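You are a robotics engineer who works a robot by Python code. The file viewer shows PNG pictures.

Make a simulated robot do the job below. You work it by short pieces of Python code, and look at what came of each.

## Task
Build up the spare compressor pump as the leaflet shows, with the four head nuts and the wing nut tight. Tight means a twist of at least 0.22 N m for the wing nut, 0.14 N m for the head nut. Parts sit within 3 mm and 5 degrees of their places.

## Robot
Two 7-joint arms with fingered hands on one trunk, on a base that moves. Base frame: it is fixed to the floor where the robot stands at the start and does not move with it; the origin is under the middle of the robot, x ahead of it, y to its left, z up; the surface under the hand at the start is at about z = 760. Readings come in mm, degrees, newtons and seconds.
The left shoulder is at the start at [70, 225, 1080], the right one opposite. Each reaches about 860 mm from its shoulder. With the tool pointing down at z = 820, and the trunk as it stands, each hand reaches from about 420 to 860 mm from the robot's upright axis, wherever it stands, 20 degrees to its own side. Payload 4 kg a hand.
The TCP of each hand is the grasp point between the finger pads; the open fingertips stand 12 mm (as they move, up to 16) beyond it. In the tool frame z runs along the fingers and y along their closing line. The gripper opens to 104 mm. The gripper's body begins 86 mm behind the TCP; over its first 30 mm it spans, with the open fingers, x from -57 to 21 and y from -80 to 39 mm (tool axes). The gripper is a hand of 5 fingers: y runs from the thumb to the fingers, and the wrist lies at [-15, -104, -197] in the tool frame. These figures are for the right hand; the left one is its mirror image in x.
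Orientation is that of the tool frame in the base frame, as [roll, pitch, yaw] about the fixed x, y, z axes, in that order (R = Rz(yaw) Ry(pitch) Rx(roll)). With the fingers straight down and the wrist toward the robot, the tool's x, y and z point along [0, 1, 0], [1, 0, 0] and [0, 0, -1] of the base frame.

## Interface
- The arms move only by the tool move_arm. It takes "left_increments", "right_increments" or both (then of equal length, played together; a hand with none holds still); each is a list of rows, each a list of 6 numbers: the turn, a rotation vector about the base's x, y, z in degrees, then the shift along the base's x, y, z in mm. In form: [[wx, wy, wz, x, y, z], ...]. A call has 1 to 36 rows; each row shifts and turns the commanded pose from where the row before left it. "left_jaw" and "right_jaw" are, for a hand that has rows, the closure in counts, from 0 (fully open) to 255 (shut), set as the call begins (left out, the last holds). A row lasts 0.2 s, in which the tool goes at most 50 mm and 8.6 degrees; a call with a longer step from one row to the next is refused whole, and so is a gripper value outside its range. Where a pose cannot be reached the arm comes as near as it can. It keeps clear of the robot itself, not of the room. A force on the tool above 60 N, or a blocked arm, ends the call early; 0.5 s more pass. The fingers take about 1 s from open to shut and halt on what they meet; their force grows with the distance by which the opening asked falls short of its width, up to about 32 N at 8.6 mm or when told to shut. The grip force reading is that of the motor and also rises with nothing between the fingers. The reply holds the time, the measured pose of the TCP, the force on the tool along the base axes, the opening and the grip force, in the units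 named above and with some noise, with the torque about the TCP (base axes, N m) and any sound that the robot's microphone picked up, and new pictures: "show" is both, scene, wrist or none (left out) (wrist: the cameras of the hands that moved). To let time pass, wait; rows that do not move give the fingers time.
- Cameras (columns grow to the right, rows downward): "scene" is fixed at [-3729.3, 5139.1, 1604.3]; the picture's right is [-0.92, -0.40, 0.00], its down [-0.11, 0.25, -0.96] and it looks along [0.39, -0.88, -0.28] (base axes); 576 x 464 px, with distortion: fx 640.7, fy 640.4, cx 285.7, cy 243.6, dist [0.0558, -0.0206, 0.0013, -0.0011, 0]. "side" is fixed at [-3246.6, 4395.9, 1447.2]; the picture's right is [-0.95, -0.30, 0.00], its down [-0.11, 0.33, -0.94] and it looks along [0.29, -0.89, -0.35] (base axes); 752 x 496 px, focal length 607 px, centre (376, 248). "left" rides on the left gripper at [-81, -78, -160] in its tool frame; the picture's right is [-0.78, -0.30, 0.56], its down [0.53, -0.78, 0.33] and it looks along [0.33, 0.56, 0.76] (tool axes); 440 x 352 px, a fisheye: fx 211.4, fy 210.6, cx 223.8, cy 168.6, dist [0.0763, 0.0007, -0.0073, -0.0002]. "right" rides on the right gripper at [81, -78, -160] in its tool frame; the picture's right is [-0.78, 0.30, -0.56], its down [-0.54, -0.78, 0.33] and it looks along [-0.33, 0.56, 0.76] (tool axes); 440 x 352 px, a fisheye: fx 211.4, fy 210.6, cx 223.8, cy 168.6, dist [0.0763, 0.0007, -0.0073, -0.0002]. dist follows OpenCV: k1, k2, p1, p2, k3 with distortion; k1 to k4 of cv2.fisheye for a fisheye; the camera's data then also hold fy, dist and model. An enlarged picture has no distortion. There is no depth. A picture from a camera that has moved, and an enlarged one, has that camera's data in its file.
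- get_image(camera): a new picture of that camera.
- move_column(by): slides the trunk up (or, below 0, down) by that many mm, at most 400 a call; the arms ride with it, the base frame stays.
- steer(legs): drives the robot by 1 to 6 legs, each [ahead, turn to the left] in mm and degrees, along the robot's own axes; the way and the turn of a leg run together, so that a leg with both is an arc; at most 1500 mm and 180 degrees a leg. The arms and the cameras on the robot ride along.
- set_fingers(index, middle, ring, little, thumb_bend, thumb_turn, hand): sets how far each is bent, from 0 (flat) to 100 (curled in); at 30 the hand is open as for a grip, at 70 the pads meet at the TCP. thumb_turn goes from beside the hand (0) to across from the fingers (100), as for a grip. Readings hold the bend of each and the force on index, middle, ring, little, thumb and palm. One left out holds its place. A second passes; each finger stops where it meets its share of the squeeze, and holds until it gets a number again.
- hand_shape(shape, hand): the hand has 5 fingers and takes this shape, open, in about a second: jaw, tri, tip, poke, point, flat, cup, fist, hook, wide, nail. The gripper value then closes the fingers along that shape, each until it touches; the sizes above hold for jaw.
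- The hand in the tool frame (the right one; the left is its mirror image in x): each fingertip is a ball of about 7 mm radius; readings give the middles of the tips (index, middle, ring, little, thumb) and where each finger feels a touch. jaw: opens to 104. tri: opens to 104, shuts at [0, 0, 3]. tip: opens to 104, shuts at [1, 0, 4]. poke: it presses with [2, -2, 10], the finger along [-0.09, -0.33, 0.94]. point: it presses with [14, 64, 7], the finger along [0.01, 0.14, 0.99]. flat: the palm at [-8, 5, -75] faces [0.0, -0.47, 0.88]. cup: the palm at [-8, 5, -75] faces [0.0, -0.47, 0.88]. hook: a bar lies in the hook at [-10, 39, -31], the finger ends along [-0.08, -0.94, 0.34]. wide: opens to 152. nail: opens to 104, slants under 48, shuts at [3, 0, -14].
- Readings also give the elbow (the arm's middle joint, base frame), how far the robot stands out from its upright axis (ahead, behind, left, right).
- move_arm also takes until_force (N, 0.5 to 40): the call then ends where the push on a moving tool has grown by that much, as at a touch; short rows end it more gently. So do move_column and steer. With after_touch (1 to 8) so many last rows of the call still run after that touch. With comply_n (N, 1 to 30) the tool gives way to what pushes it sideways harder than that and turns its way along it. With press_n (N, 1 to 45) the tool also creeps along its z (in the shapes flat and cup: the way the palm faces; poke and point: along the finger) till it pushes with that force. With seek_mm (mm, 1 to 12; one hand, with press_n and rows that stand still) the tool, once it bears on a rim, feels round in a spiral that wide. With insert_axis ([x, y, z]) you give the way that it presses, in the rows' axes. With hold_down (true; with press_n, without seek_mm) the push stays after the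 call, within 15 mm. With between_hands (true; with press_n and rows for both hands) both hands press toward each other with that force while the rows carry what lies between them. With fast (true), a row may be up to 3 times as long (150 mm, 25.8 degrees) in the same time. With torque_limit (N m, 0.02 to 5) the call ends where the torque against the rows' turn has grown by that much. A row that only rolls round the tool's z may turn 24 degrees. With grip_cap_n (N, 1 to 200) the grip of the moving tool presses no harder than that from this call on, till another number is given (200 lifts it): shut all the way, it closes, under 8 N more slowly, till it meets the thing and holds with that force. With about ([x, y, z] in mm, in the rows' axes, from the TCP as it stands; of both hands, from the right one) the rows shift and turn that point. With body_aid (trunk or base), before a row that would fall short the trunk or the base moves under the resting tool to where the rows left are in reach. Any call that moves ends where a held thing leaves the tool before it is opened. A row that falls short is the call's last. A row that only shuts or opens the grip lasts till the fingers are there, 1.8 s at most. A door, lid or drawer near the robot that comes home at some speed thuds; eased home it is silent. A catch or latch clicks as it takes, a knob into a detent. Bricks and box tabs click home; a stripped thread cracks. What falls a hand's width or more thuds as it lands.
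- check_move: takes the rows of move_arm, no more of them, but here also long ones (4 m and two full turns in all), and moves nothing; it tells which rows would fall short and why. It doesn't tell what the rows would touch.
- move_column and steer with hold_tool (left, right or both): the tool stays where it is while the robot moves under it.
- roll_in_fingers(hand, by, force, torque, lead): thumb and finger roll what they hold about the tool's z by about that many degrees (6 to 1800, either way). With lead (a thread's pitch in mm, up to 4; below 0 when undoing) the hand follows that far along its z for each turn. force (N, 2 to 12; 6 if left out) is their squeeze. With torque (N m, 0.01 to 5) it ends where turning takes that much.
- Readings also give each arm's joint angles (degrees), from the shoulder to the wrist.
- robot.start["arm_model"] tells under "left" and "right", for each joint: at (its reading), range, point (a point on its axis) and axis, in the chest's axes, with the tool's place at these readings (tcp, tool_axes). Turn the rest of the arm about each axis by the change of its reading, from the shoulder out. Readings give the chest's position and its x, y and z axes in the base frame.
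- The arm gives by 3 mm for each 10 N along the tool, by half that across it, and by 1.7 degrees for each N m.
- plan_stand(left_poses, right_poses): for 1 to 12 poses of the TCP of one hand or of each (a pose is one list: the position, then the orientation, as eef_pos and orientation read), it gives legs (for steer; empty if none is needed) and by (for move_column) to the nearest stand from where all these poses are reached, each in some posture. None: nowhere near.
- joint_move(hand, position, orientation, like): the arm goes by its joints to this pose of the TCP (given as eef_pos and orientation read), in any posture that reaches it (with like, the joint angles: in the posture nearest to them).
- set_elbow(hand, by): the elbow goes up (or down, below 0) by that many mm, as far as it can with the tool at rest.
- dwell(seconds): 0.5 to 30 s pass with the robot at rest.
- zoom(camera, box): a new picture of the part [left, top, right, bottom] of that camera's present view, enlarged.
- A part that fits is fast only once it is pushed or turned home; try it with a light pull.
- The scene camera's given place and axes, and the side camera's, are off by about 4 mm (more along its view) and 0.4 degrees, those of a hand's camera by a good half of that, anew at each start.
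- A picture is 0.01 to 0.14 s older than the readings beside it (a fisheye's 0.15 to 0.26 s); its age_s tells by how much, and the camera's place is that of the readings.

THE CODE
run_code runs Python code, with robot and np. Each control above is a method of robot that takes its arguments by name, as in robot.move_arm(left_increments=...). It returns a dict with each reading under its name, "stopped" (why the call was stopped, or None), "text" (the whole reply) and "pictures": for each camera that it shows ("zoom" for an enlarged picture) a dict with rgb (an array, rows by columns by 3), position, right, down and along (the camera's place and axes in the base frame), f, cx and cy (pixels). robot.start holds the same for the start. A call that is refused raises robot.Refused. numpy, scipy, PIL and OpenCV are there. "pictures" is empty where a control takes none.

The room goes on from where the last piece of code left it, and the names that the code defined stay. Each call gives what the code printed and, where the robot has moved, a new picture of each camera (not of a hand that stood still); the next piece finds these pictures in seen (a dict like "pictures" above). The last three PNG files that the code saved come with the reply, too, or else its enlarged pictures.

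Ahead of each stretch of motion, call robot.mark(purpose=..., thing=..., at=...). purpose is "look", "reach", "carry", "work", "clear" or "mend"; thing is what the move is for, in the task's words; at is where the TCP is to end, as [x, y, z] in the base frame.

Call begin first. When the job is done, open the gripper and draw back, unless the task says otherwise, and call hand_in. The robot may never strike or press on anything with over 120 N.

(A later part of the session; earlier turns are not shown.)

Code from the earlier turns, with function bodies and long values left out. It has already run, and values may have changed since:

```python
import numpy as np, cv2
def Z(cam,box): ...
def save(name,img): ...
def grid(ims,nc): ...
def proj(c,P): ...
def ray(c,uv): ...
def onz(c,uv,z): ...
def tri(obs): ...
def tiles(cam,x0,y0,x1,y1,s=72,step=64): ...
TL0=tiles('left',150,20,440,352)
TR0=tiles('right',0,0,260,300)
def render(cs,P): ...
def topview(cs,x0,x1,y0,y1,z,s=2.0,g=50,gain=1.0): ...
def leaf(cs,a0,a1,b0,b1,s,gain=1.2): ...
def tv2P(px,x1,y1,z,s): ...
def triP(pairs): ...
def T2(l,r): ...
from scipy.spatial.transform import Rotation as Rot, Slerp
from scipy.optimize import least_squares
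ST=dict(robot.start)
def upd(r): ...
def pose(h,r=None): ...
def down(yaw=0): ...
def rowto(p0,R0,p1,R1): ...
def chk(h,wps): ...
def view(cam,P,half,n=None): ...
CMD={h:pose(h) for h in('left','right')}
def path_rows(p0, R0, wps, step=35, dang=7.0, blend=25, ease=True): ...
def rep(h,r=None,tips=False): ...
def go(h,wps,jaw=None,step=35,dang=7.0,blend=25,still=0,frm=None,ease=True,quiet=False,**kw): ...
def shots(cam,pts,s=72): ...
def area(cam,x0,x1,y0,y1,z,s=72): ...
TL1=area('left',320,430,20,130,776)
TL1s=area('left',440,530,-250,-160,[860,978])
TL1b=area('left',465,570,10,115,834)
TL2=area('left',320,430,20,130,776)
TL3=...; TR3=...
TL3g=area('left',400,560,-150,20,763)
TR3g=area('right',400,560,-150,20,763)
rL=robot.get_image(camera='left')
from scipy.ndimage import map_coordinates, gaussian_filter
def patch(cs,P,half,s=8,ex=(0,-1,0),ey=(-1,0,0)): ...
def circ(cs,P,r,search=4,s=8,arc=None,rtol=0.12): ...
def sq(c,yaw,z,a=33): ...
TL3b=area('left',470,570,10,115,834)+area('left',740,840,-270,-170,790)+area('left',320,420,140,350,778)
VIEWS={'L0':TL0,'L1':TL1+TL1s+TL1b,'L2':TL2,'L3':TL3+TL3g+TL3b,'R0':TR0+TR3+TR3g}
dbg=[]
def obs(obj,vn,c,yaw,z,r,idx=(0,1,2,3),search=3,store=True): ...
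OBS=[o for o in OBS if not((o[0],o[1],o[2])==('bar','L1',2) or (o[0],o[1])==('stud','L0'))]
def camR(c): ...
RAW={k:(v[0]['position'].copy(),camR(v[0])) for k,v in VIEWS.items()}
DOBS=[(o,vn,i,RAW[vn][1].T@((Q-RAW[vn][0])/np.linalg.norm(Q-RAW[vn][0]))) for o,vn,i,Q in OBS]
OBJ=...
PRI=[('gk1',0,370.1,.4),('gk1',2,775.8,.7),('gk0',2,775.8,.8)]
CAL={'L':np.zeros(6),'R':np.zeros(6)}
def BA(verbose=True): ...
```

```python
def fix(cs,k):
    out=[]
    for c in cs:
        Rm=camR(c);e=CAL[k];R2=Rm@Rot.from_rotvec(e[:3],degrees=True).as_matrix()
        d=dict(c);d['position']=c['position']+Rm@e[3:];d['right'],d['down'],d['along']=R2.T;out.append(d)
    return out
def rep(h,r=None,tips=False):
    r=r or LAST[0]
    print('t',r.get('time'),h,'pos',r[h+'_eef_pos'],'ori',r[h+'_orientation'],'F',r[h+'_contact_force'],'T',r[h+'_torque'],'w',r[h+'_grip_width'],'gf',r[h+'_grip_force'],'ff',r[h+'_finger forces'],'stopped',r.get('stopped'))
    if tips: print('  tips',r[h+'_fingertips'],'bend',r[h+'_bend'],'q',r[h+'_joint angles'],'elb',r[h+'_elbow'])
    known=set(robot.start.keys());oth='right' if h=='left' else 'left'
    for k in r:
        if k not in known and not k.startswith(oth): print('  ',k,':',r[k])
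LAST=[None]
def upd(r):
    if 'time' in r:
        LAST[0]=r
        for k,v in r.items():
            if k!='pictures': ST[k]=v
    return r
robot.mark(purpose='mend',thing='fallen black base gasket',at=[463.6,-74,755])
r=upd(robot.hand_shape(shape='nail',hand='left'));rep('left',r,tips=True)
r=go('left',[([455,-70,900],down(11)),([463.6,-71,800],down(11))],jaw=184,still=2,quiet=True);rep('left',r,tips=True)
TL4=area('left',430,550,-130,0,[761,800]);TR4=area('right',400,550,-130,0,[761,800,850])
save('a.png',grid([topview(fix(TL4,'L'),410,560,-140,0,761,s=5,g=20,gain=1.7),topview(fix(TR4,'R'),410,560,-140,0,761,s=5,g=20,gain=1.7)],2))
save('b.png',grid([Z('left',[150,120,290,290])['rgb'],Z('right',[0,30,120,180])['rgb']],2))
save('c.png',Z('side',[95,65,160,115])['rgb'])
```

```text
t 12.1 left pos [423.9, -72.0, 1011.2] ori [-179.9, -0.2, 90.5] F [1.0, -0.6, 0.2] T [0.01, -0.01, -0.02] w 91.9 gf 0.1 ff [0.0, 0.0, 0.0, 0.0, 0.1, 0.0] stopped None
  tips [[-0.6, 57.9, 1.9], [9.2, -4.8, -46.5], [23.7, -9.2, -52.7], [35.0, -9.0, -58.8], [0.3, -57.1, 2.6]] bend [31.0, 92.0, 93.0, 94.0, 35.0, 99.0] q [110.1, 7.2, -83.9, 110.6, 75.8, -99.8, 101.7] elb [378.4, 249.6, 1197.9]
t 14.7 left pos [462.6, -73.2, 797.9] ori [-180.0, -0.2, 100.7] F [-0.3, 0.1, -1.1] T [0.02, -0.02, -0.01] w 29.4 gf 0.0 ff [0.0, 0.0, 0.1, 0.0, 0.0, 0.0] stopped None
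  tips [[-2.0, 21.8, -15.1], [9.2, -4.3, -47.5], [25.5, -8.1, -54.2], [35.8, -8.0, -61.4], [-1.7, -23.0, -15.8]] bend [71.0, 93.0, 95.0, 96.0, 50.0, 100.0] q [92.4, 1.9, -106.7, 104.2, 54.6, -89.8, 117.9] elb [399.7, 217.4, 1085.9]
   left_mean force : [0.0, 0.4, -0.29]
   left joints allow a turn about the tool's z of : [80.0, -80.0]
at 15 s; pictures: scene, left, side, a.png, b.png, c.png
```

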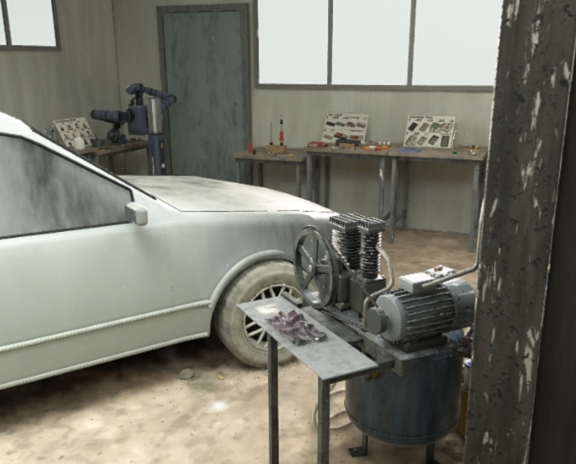

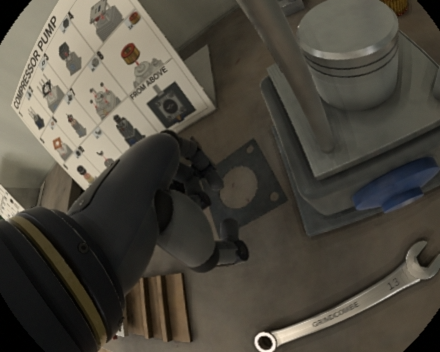

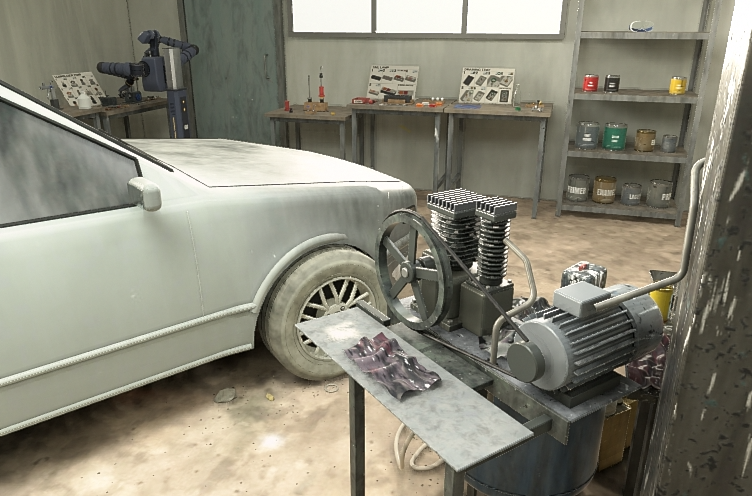

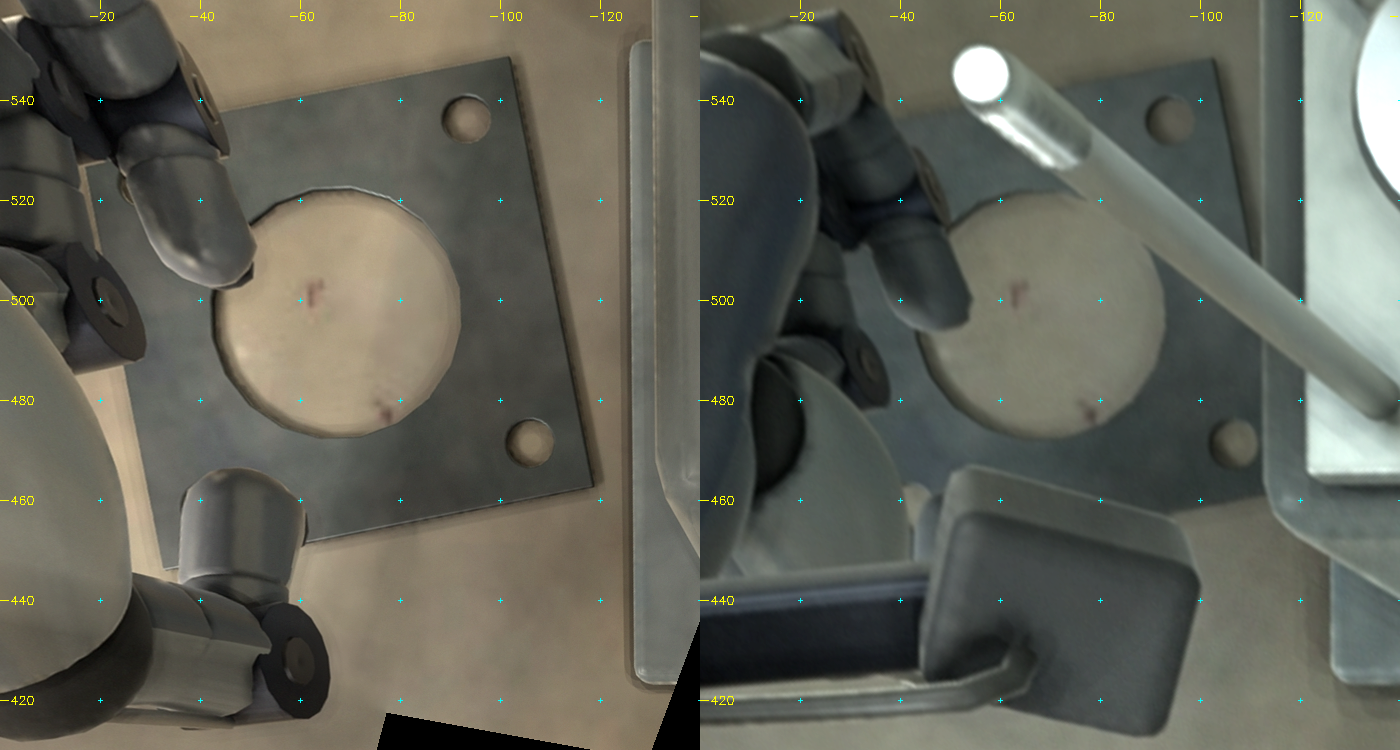

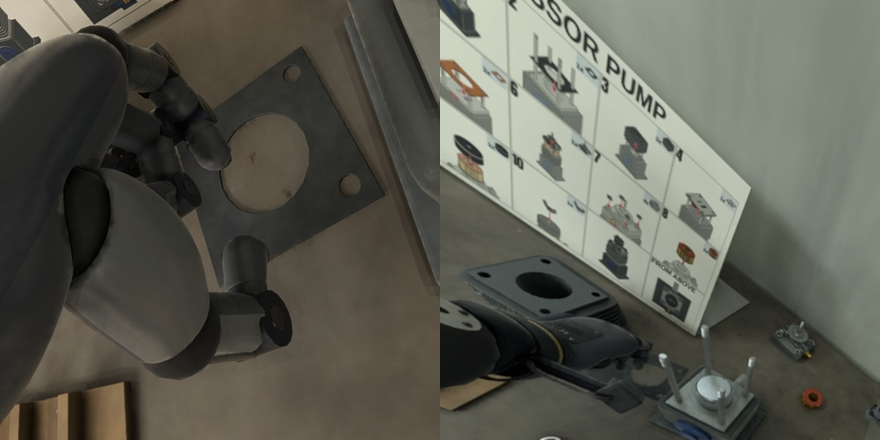

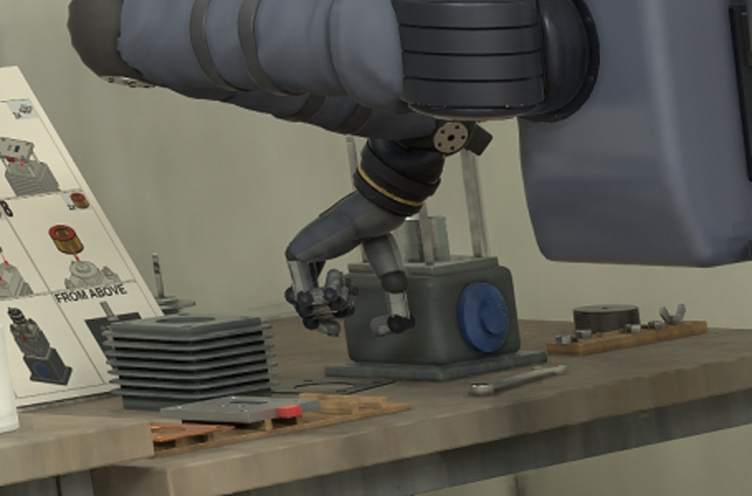

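```python
def sync(h): CMD[h]=pose(h)
def hold(h,n=3,jaw=None,quiet=False,**kw):
    a={h+'_increments':[[0.]*6]*n}
    if jaw is not None:a[h+'_jaw']=int(jaw)
    r=upd(robot.move_arm(**a,**kw))
    if r['stopped'] or 'press_n' in kw: sync(h)
    if not quiet: rep(h,r,tips=True)
    return r
sync('left')
r=go('left',[([463.8,-71.6,758],down(11))],step=12)
r=hold('left',5,press_n=3)
```

```text
t 16.2 left pos [465.4, -70.4, 758.4] ori [-179.9, 0.1, 101.2] F [-0.3, -0.4, -0.4] T [-0.02, 0.0, 0.0] w 29.8 gf 0.0 ff [0.0, 0.0, 0.0, 0.0, 0.0, 0.1] stopped None
   left joints allow a turn about the tool's z of : [80.0, -80.0]
t 17.5 left pos [466.0, -71.0, 753.1] ori [180.0, 0.1, 101.2] F [0.1, 0.8, 1.3] T [0.01, -0.02, 0.0] w 29.9 gf 0.0 ff [1.3, 0.0, 0.0, 0.0, 0.0, 0.1] stopped None
  tips [[-3.1, 21.6, -13.3], [9.2, -4.3, -47.5], [25.5, -8.1, -54.2], [35.8, -8.0, -61.4], [-1.7, -23.0, -15.8]] bend [71.0, 93.0, 95.0, 96.0, 50.0, 100.0] q [87.4, 1.3, -110.3, 101.3, 49.3, -87.4, 119.7] elb [400.7, 215.1, 1054.3]
   left_mean force : [0.24, 0.1, 0.05]
   left_touch : [[-5.7, 16.8, -7.0], None, None, None, None]
   left joints allow a turn about the tool's z of : [80.0, -80.0]
at 17 s; pictures: scene, left, side
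```

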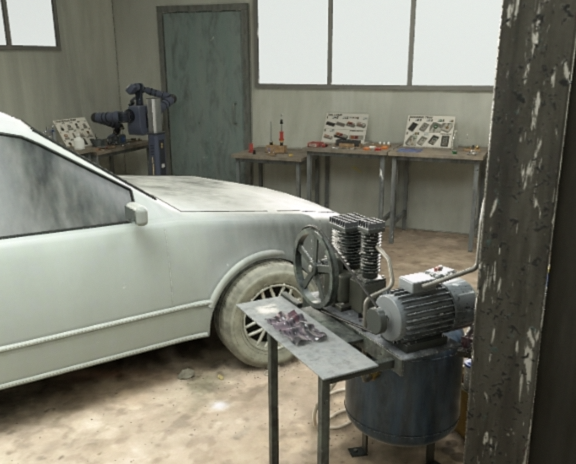

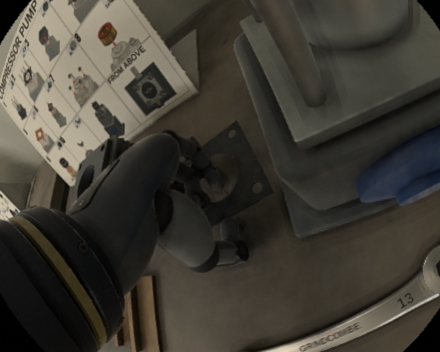

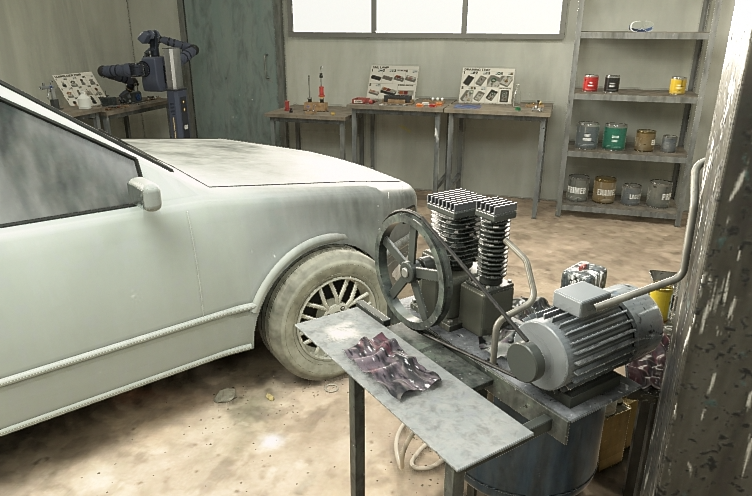

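```python
r=hold('left',4,press_n=3)
r=hold('left',8,jaw=255,grip_cap_n=5,press_n=3)
TL5=area('left',430,550,-130,0,[761])
save('a.png',topview(fix(TL5,'L'),410,560,-140,0,761,s=6,g=20,gain=2))
save('b.png',Z('left',[180,140,270,275])['rgb']*1.0*1.8)
```

```text
t 18.6 left pos [466.1, -72.1, 753.0] ori [179.7, 0.4, 101.2] F [0.6, 0.0, 3.5] T [-0.02, -0.05, -0.03] w 29.8 gf 0.0 ff [3.2, 0.0, 0.0, 0.0, 0.0, 0.0] stopped None
  tips [[-3.1, 21.6, -13.3], [9.2, -4.3, -47.5], [25.5, -8.1, -54.2], [35.8, -8.0, -61.4], [-1.7, -23.0, -15.8]] bend [71.0, 93.0, 95.0, 96.0, 50.0, 100.0] q [87.4, 1.3, -110.3, 101.4, 49.1, -87.5, 119.8] elb [400.7, 215.1, 1054.3]
   left_mean force : [0.42, 0.67, 2.45]
   left_touch : [[-5.9, 16.7, -8.0], None, None, None, None]
   left joints allow a turn about the tool's z of : [80.0, -80.0]
t 20.8 left pos [464.6, -72.1, 753.2] ori [179.8, 0.3, 101.2] F [-0.6, 0.6, 3.1] T [0.03, -0.04, -0.02] w 13.7 gf 4.9 ff [8.1, 0.0, 0.0, 0.0, 6.8, 0.0] stopped None
  tips [[-2.7, 13.6, -14.0], [8.5, -3.4, -56.1], [25.3, -5.9, -63.0], [36.0, -6.2, -70.1], [-3.0, -15.6, -15.3]] bend [73.0, 99.0, 100.0, 100.0, 50.0, 100.0] q [87.4, 1.3, -110.2, 101.5, 49.2, -87.5, 119.8] elb [400.7, 215.1, 1054.3]
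   left_mean force : [0.1, 0.25, 3.09]
   left_touch : [[-0.1, 10.1, -8.2], None, None, None, [1.0, -10.7, -6.8]]
   left joints allow a turn about the tool's z of : [80.0, -80.0]
at 21 s; pictures: scene, left, side, a.png, b.png
```

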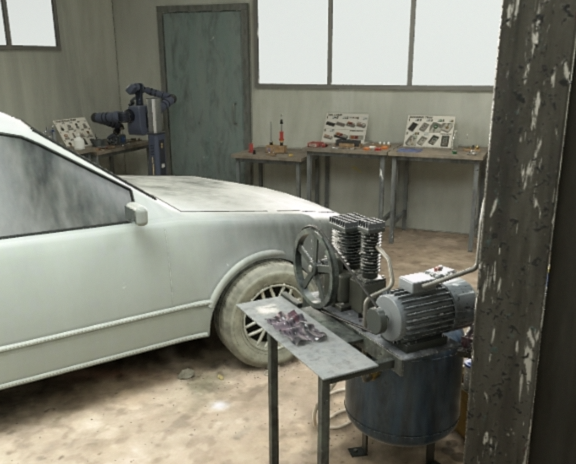

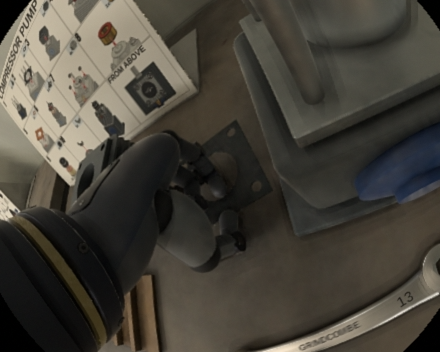

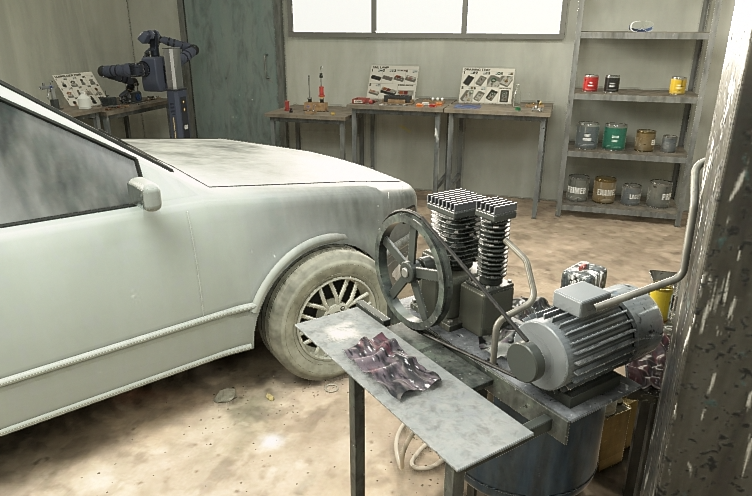

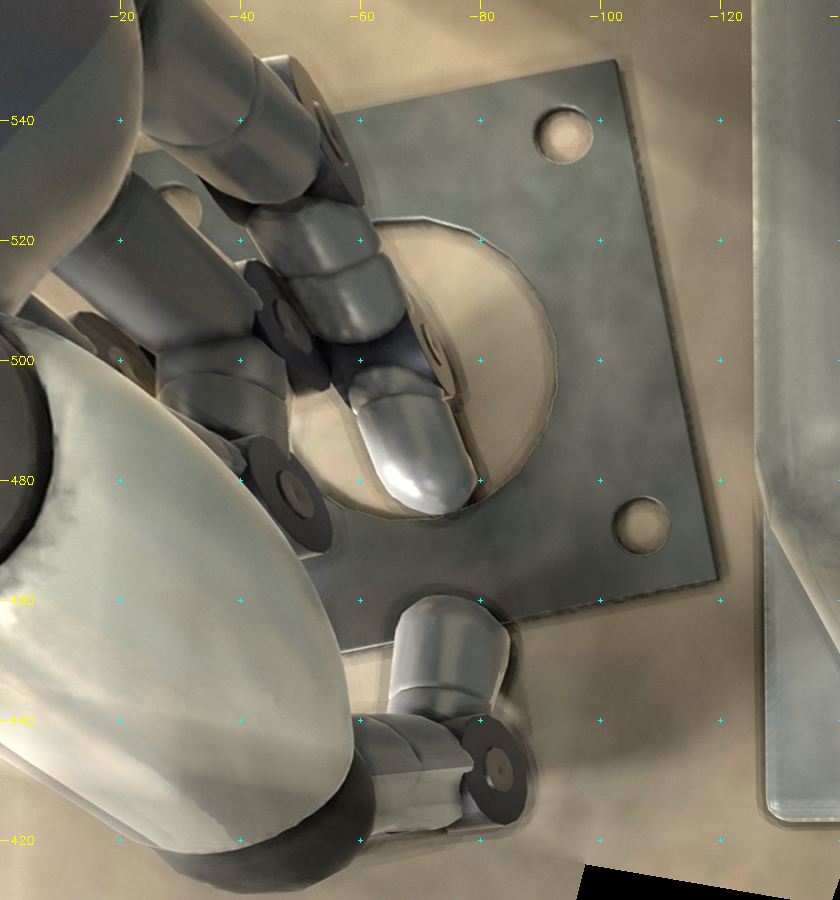

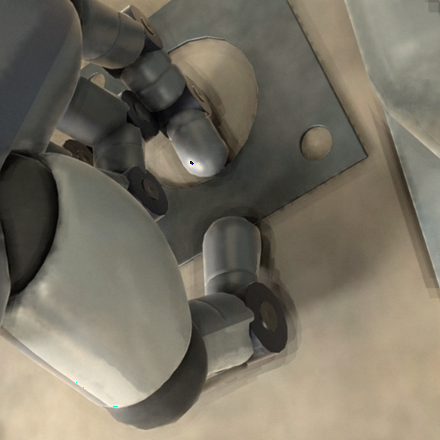

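```python
p,R=CMD['left']
r=go('left',[(p+[0,0,24],R)],step=8,ease=False,still=3,quiet=True);rep('left',r,tips=True)
TL6=area('left',430,550,-130,0,[761,785]);TR6=area('right',430,550,-130,0,[761,785])
save('a.png',grid([topview(fix(TL6,'L'),410,560,-140,0,785,s=5,g=20,gain=2),topview(fix(TR6,'R'),410,560,-140,0,785,s=5,g=20,gain=2)],2))
save('c.png',Z('side',[105,85,145,112])['rgb'])
```

```text
t 22.1 left pos [462.7, -71.0, 777.7] ori [-180.0, 0.1, 101.3] F [0.1, 0.9, -1.4] T [-0.03, 0.05, -0.01] w 12.8 gf 4.7 ff [5.3, 0.1, 0.0, 0.0, 5.2, 0.1] stopped None
  tips [[-3.5, 14.4, -12.8], [8.7, -3.0, -57.1], [24.8, -6.1, -64.4], [37.0, -6.1, -69.0], [-3.0, -15.6, -15.3]] bend [73.0, 99.0, 100.0, 100.0, 50.0, 100.0] q [89.3, 1.9, -107.7, 103.1, 51.4, -89.4, 118.6] elb [399.1, 219.0, 1067.8]
   left_mean force : [0.1, 0.28, -0.68]
   left_touch : [[0.6, 9.0, -7.4], None, None, None, [0.6, -10.3, -7.2]]
   left joints allow a turn about the tool's z of : [80.0, -80.0]
at 22 s; pictures: scene, left, side, a.png, c.png
```

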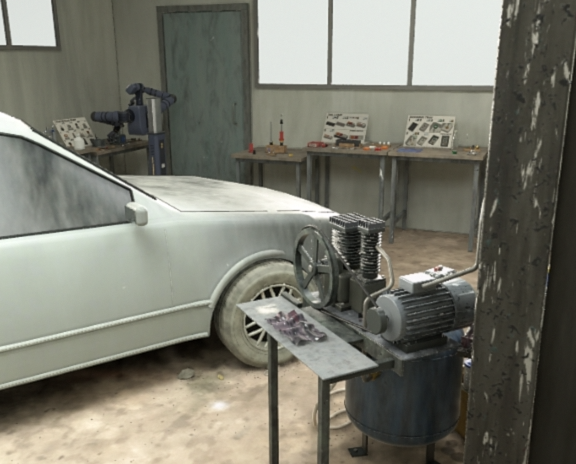

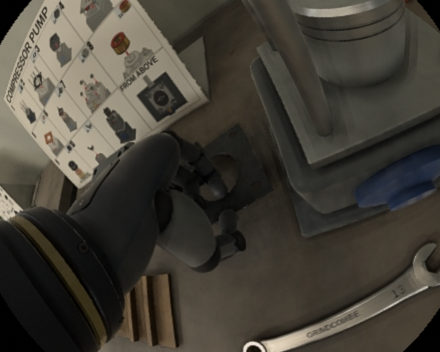

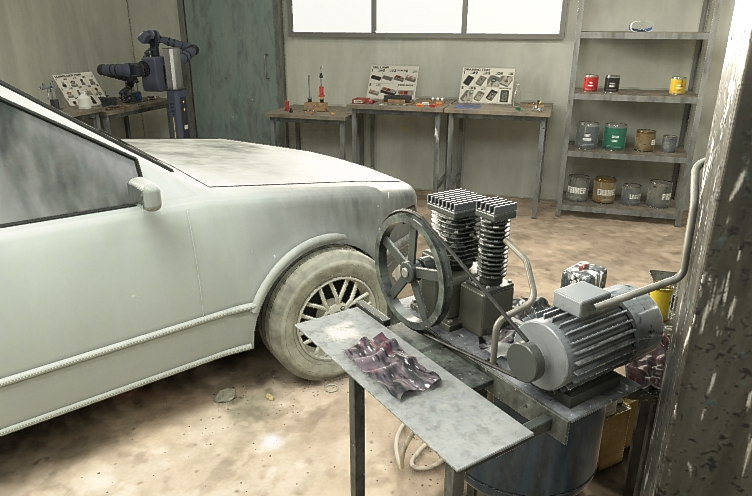

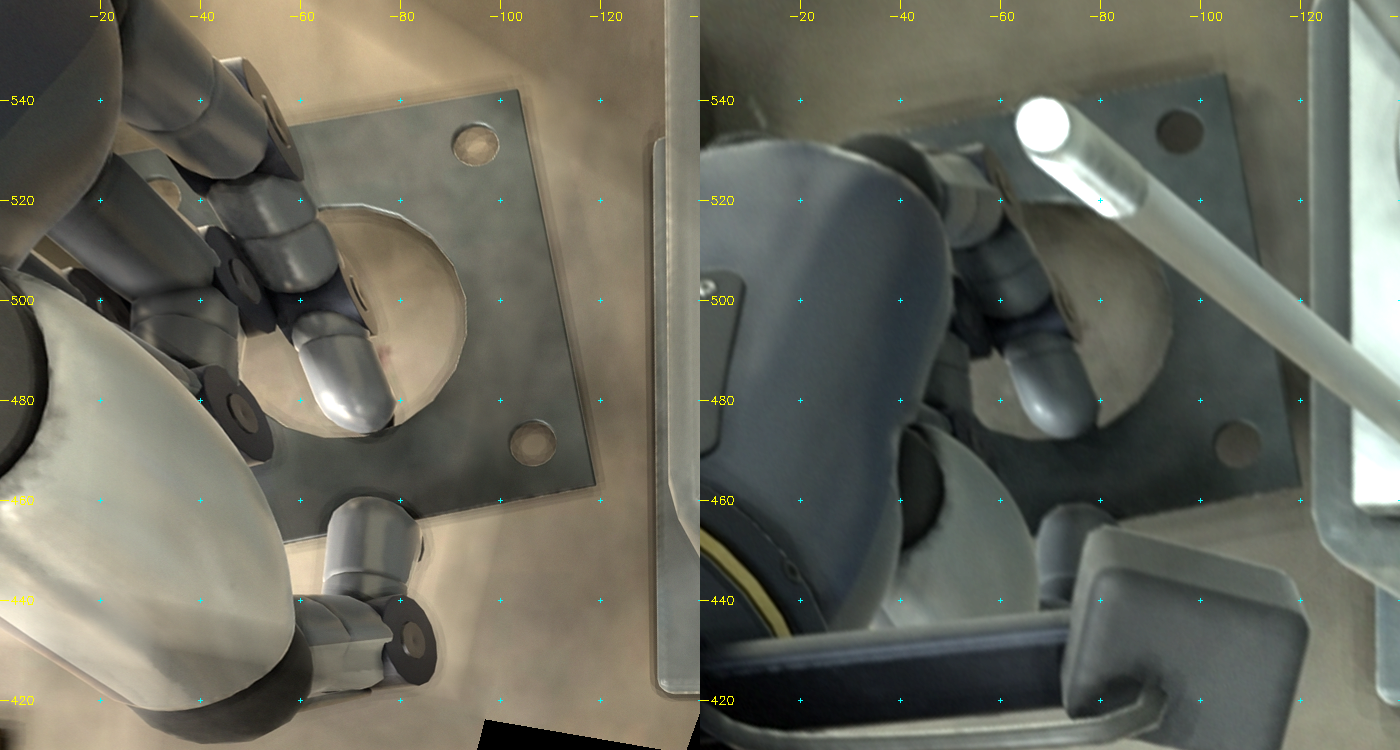

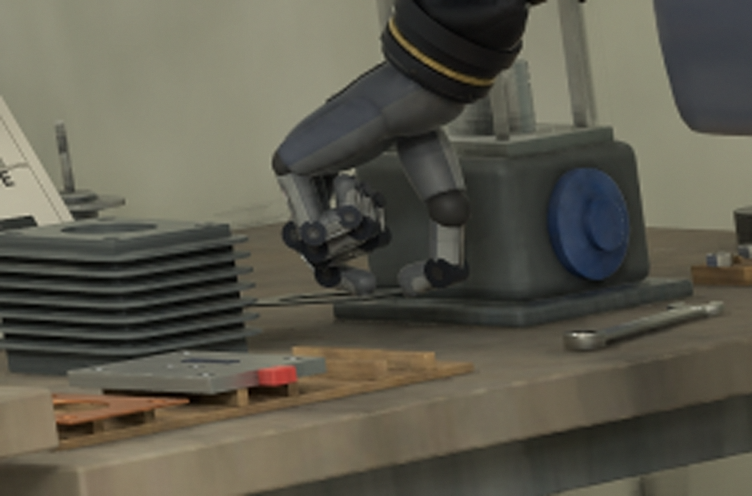

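```python
def plate_model(side=88,bore=25,hr=4.75,a=33):
    pts=[];nr=[]
    for cx,cy in[(a,a),(a,-a),(-a,a),(-a,-a)]:
        for t in np.linspace(0,2*np.pi,20,endpoint=False):
            n=np.array([np.cos(t),np.sin(t),0]);pts.append(np.array([cx,cy,0])+hr*n);nr.append(n)
    if bore:
        for t in np.linspace(0,2*np.pi,48,endpoint=False):
            n=np.array([np.cos(t),np.sin(t),0]);pts.append(bore*n);nr.append(n)
    for n in[(1,0,0),(-1,0,0),(0,1,0),(0,-1,0)]:
        n=np.array(n,float);t=np.array([-n[1],n[0],0])
        for s in np.linspace(-side/2+3,side/2-3,20):pts.append(n*side/2+t*s);nr.append(n)
    return np.array(pts),np.array(nr)
def fitplate(views,p,R,model,rng=(5,3,2,1.2,.8),show=None,mask=None,s=6):
    pts,nr=model;p=np.array(p,float)
    for w in rng:
        meas=[]
        for vi,cs in enumerate(views):
            t=np.arange(-w,w+1e-6,1/8.);tang=np.c_[-nr[:,1],nr[:,0],nr[:,2]*0]
            prof=0
            for o in(-.4,0,.4):
                G=p+R.apply((pts[:,None]+t[None,:,None]*nr[:,None]+o*tang[:,None]).reshape(-1,3)).reshape(len(pts),len(t),3)
                im=render(cs,G).astype(float);prof=prof+np.log(im+12)/3
            g=np.linalg.norm(np.gradient(gaussian_filter(prof,(0,1.5,0)),axis=1),axis=2)
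            g[:,:2]=0;g[:,-2:]=0
            k=(g*np.exp(-(t/(w*1.2))**2)).argmax(1)
            for i in range(len(pts)):
                if g[i,k[i]]>0.012 and im[i].sum(1).min()>0 and (mask is None or mask(vi,pts[i])):
                    meas.append((vi,i,p+R.apply(pts[i]+t[k[i]]*nr[i])))
        O=np.array([views[m[0]][0]['position'] for m in meas]);Q=np.array([m[2] for m in meas]);I=[m[1] for m in meas]
        def f(x):
            R2=Rot.from_rotvec(x[3:],degrees=True)*R;p2=p+x[:3]
            o=R2.inv().apply(O-p2);d=R2.inv().apply(Q-O)
            X=o+d*((pts[I,2]-o[:,2])/d[:,2])[:,None]
            return np.r_[((X-pts[I])*nr[I]).sum(1),x*0.01]
        so=least_squares(f,np.zeros(6),loss='cauchy',f_scale=max(.2,w/6));x=so.x
        p=p+x[:3];R=Rot.from_rotvec(x[3:],degrees=True)*R
    print('fit',p.round(2),R.as_euler('xyz',degrees=True).round(2),'inl',int((abs(so.fun)<.3).sum()),'/',len(meas))
    ims=[]
    for cs in views:
        im,t=patch(cs,p,58,s,R.apply([0,-1,0]),R.apply([-1,0,0]));im=(im*1.8).clip(0,255).astype(np.uint8).copy()
        for q in pts: cv2.circle(im,(int(round((58-q[1])*s)),int(round((58-q[0])*s))),1,(0,255,0),-1)
        ims.append(im)
    if show: save(show,grid(ims,len(ims)))
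    return p,R
GM=plate_model()
gp,gR=fitplate([fix(TL6,'L'),fix(TR6,'R')],[496.5,-66,781],Rot.from_euler('xyz',[0,6,11],degrees=True),GM,show='a.png',mask=lambda v,q:q[1]<5)
def intool(h,p,R):
    hp,hR=pose(h);return hR.inv().apply(p-hp),hR.inv()*R
gt=intool('left',gp,gR);print(gt[0],(down(0)*gt[1]).as_euler('xyz',degrees=True))
```

```text
fit [496.92 -67.27 783.24] [ 2.68  4.48 12.14] inl 145 / 205
[-3.0600192  34.283875   -5.53830953] [2.78426114 4.47930526 0.84424647]
at 22 s; pictures: a.png
```

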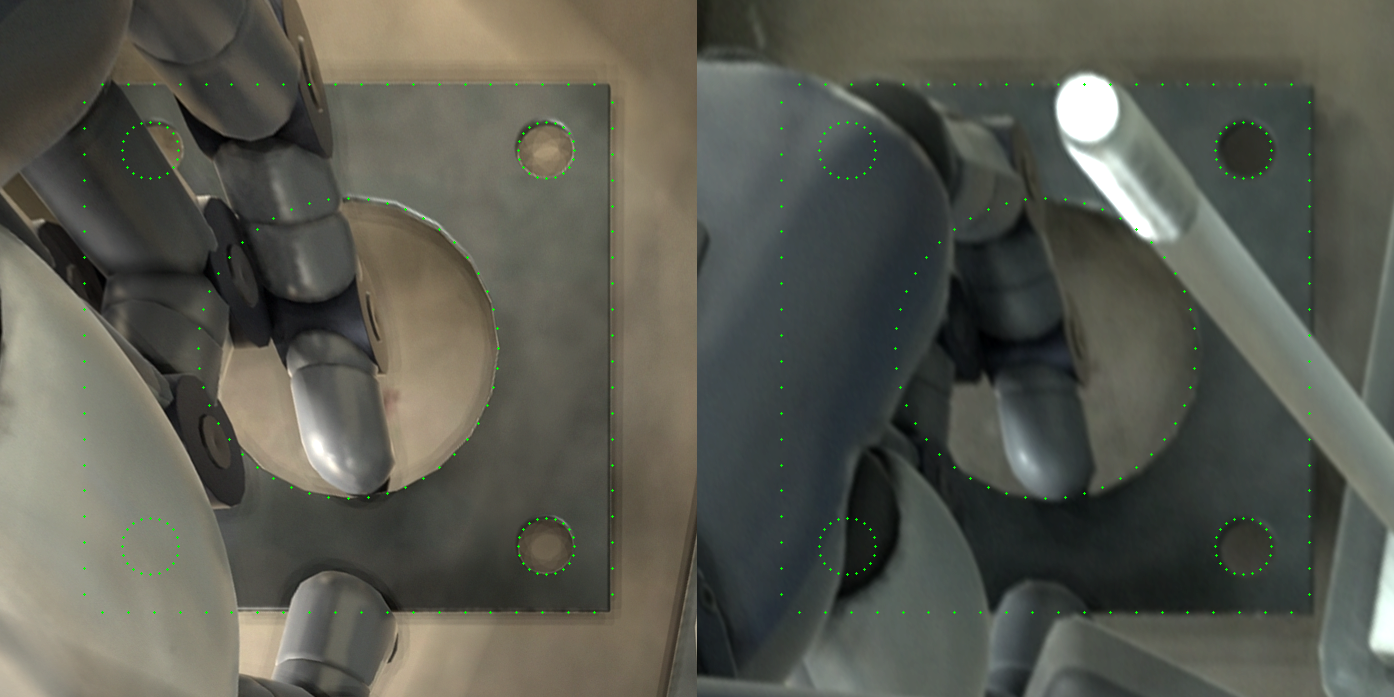

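```python
def tool_for(gt,p,R):
    hR=R*gt[1].inv();return np.array(p,float)-hR.apply(gt[0]),hR
def Rz(a): return Rot.from_euler('z',a,degrees=True)
SC=np.array([485.5,-202.6]);SY=0.5
tp,tR=tool_for(gt,[*SC,990],Rz(SY))
p,R=CMD['left']
wps=[([461,-68,900],R),([459,-72,1002],R),(tp+[0,0,18],tR),(tp,tR)]
rows=path_rows(p,R,wps,step=22);print(len(rows),tp)
c=robot.check_move(left_increments=rows);print(c['text'])
if 'every row' in c['text']:
    robot.mark(purpose='carry',thing='black base gasket',at=[float(tp[0]),float(tp[1]),930])
    r=go('left',wps,step=22,still=2,quiet=True);rep('left',r,tips=True)
    TL7=area('left',430,540,-260,-150,[978,990]);TR7=area('right',430,540,-260,-150,[978,990])
    hp,hR=pose('left')
    gp,gR=fitplate([fix(TL7,'L'),fix(TR7,'R')],hp+hR.apply(gt[0]),hR*gt[1],GM,show='a.png',mask=lambda v,q:q[1]<5)
```

```text
19 [ 451.77572298 -199.73163872  981.64139257]
every row is in reach
left fingertips at the last pose, as now bent (base frame): [[466.0, -201.0, 995.0], [445.0, -187.0, 1037.0], [442.0, -171.0, 1043.0], [441.0, -159.0, 1047.0], [435.0, -201.0, 994.0]]
t 24.7 left pos [462.0, -70.7, 961.8] ori [-180.0, 0.1, 101.3] F [-0.2, -0.3, 0.2] T [0.0, -0.01, 0.01] w 0.0 gf 0.0 ff [0.0, 0.0, 0.0, 0.0, 0.0, 0.1] stopped stopped in row 11 (left hand): the held thing left the tool; the commanded pose is now the measured one
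  tips [[-4.5, 4.3, -12.9], [8.9, -3.6, -48.6], [24.8, -7.7, -55.9], [37.2, -7.4, -61.8], [-2.2, -9.1, -15.1]] bend [76.0, 93.0, 95.0, 96.0, 50.0, 100.0] q [106.6, 5.0, -90.2, 104.8, 71.3, -99.6, 108.6] elb [388.2, 233.8, 1170.8]
   left joints allow a turn about the tool's z of : [230.0, -90.0]
   heard : thud
   stopped in row 11 (left hand) : the held thing left the tool; the commanded pose is now the measured one
fit [488.82 -73.85 973.26] [-1.93  5.04 14.75] inl 63 / 80
at 25 s; pictures: scene, left, side, a.png
```

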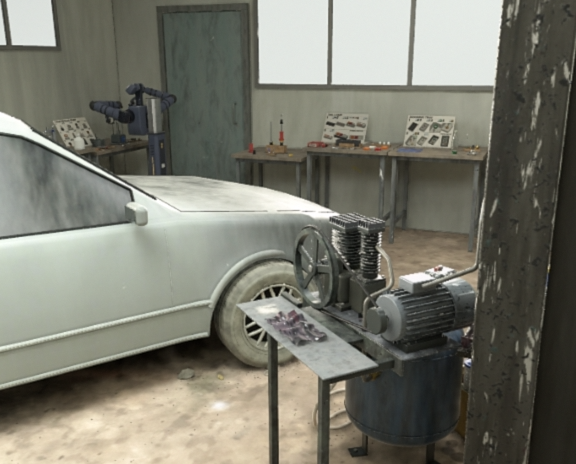

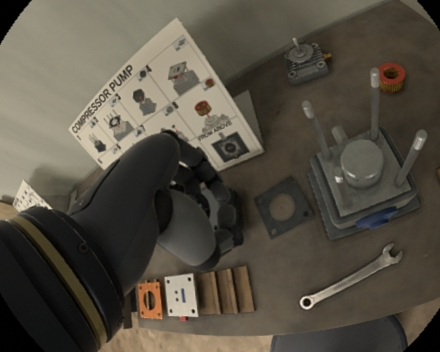

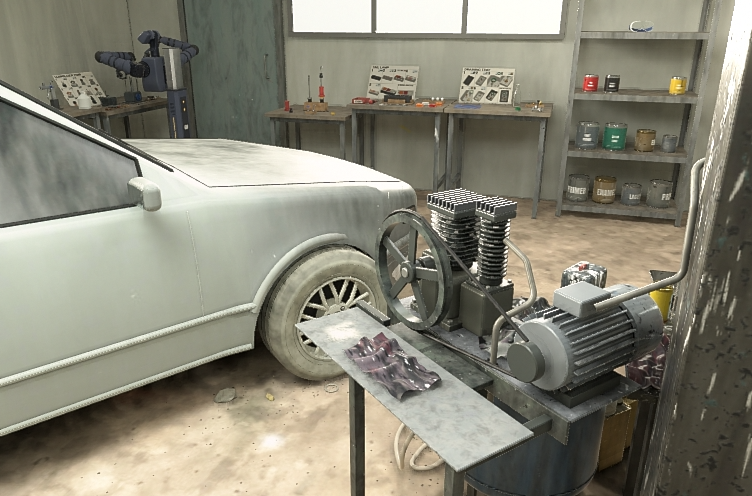

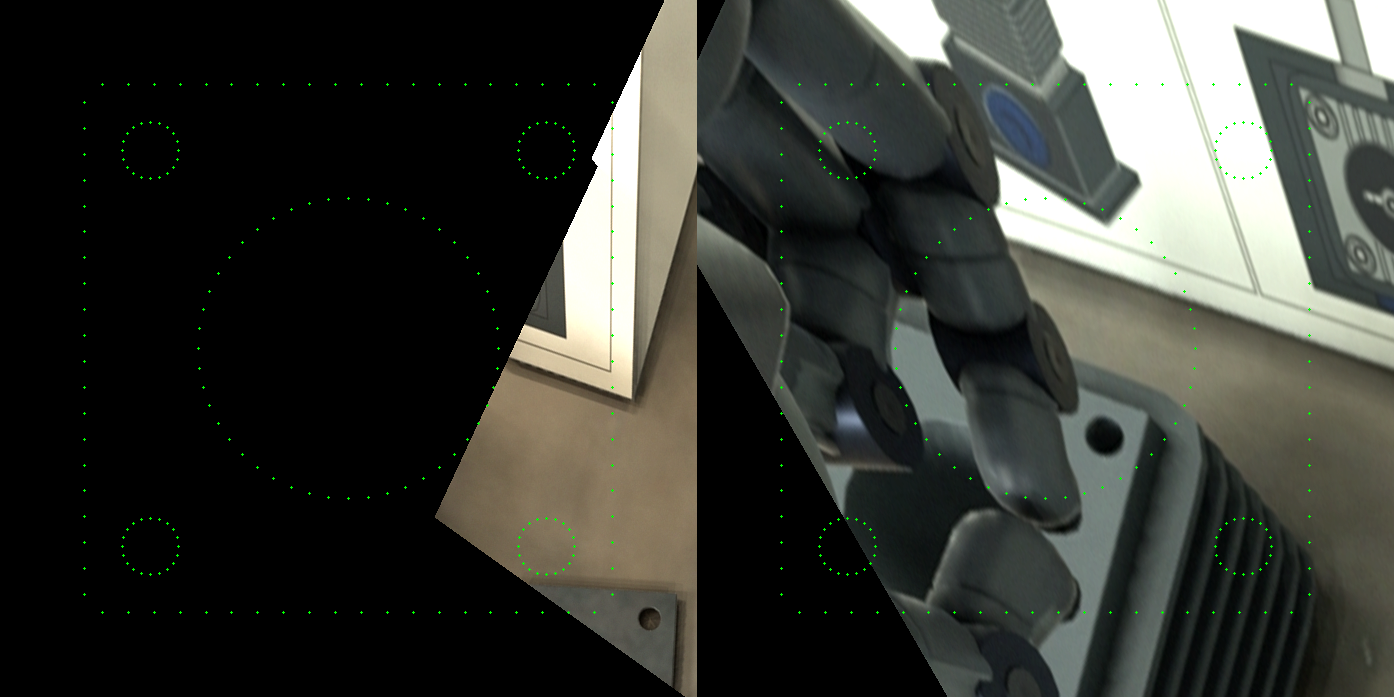

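```python
TL8=area('left',400,580,-150,20,761);TR8=area('right',400,580,-150,20,761)
TL8b=area('left',300,440,0,360,[765,776])
save('a.png',grid([topview(fix(TL8,'L'),410,580,-140,20,761,s=4.5,g=20,gain=1.7),topview(fix(TR8,'R'),410,580,-140,20,761,s=4.5,g=20,gain=1.7)],2))
save('b.png',topview(fix(TL8b,'L'),270,440,0,370,775,s=4,g=20,gain=1.7))
save('c.png',grid([Z('left',[195,190,250,262])['rgb'],view('right',[462,-73,975],25)['rgb']],2))
```

```text
at 25 s; pictures: a.png, b.png, c.png
```

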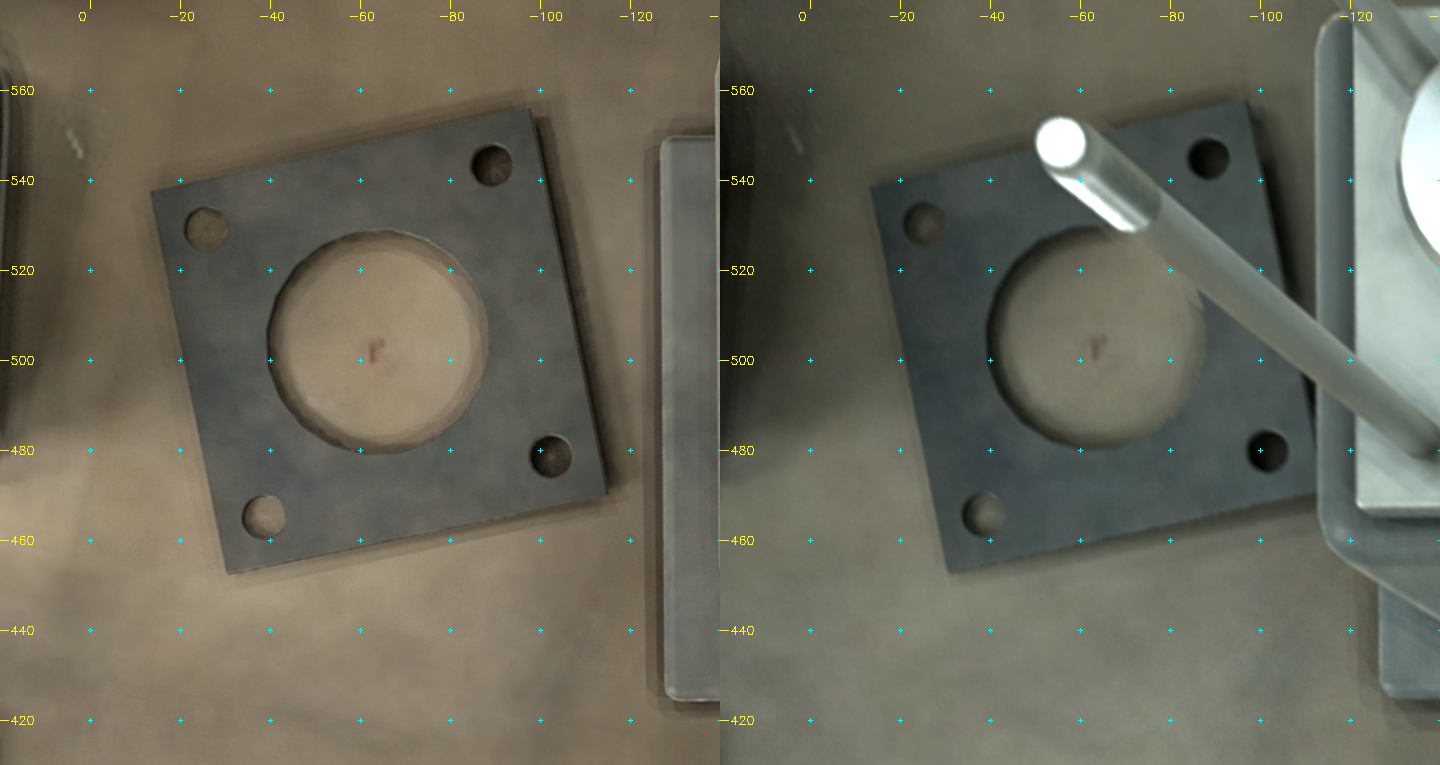

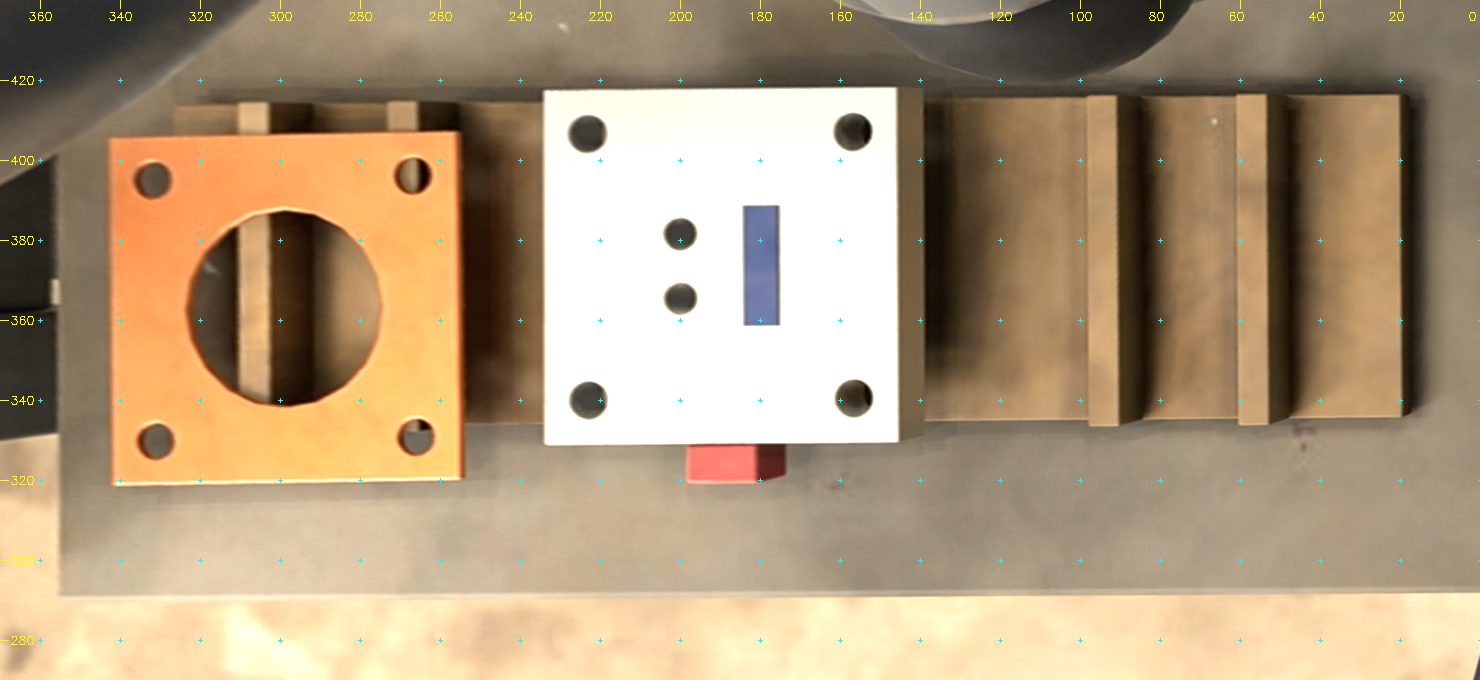

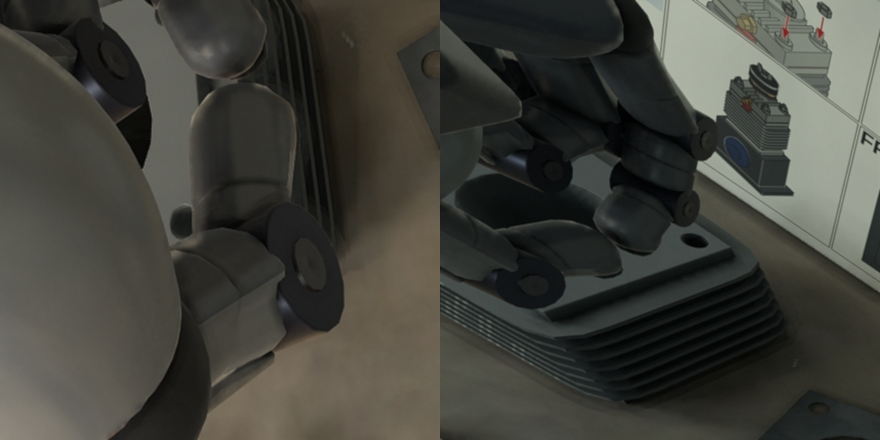

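```python
TL8=area('left',440,570,-130,0,761);TR8=area('right',440,570,-130,0,761)
gp,gR=fitplate([fix(TL8,'L'),fix(TR8,'R')],[504,-64,761],Rz(11.7),GM,show='a.png',rng=(3,2,1.2,.8))
save('c.png',Z('side',[105,85,145,112])['rgb'])
```

```text
fit [504.16 -64.21 762.52] [-3.49 -0.19 11.24] inl 296 / 396
at 25 s; pictures: a.png, c.png
```

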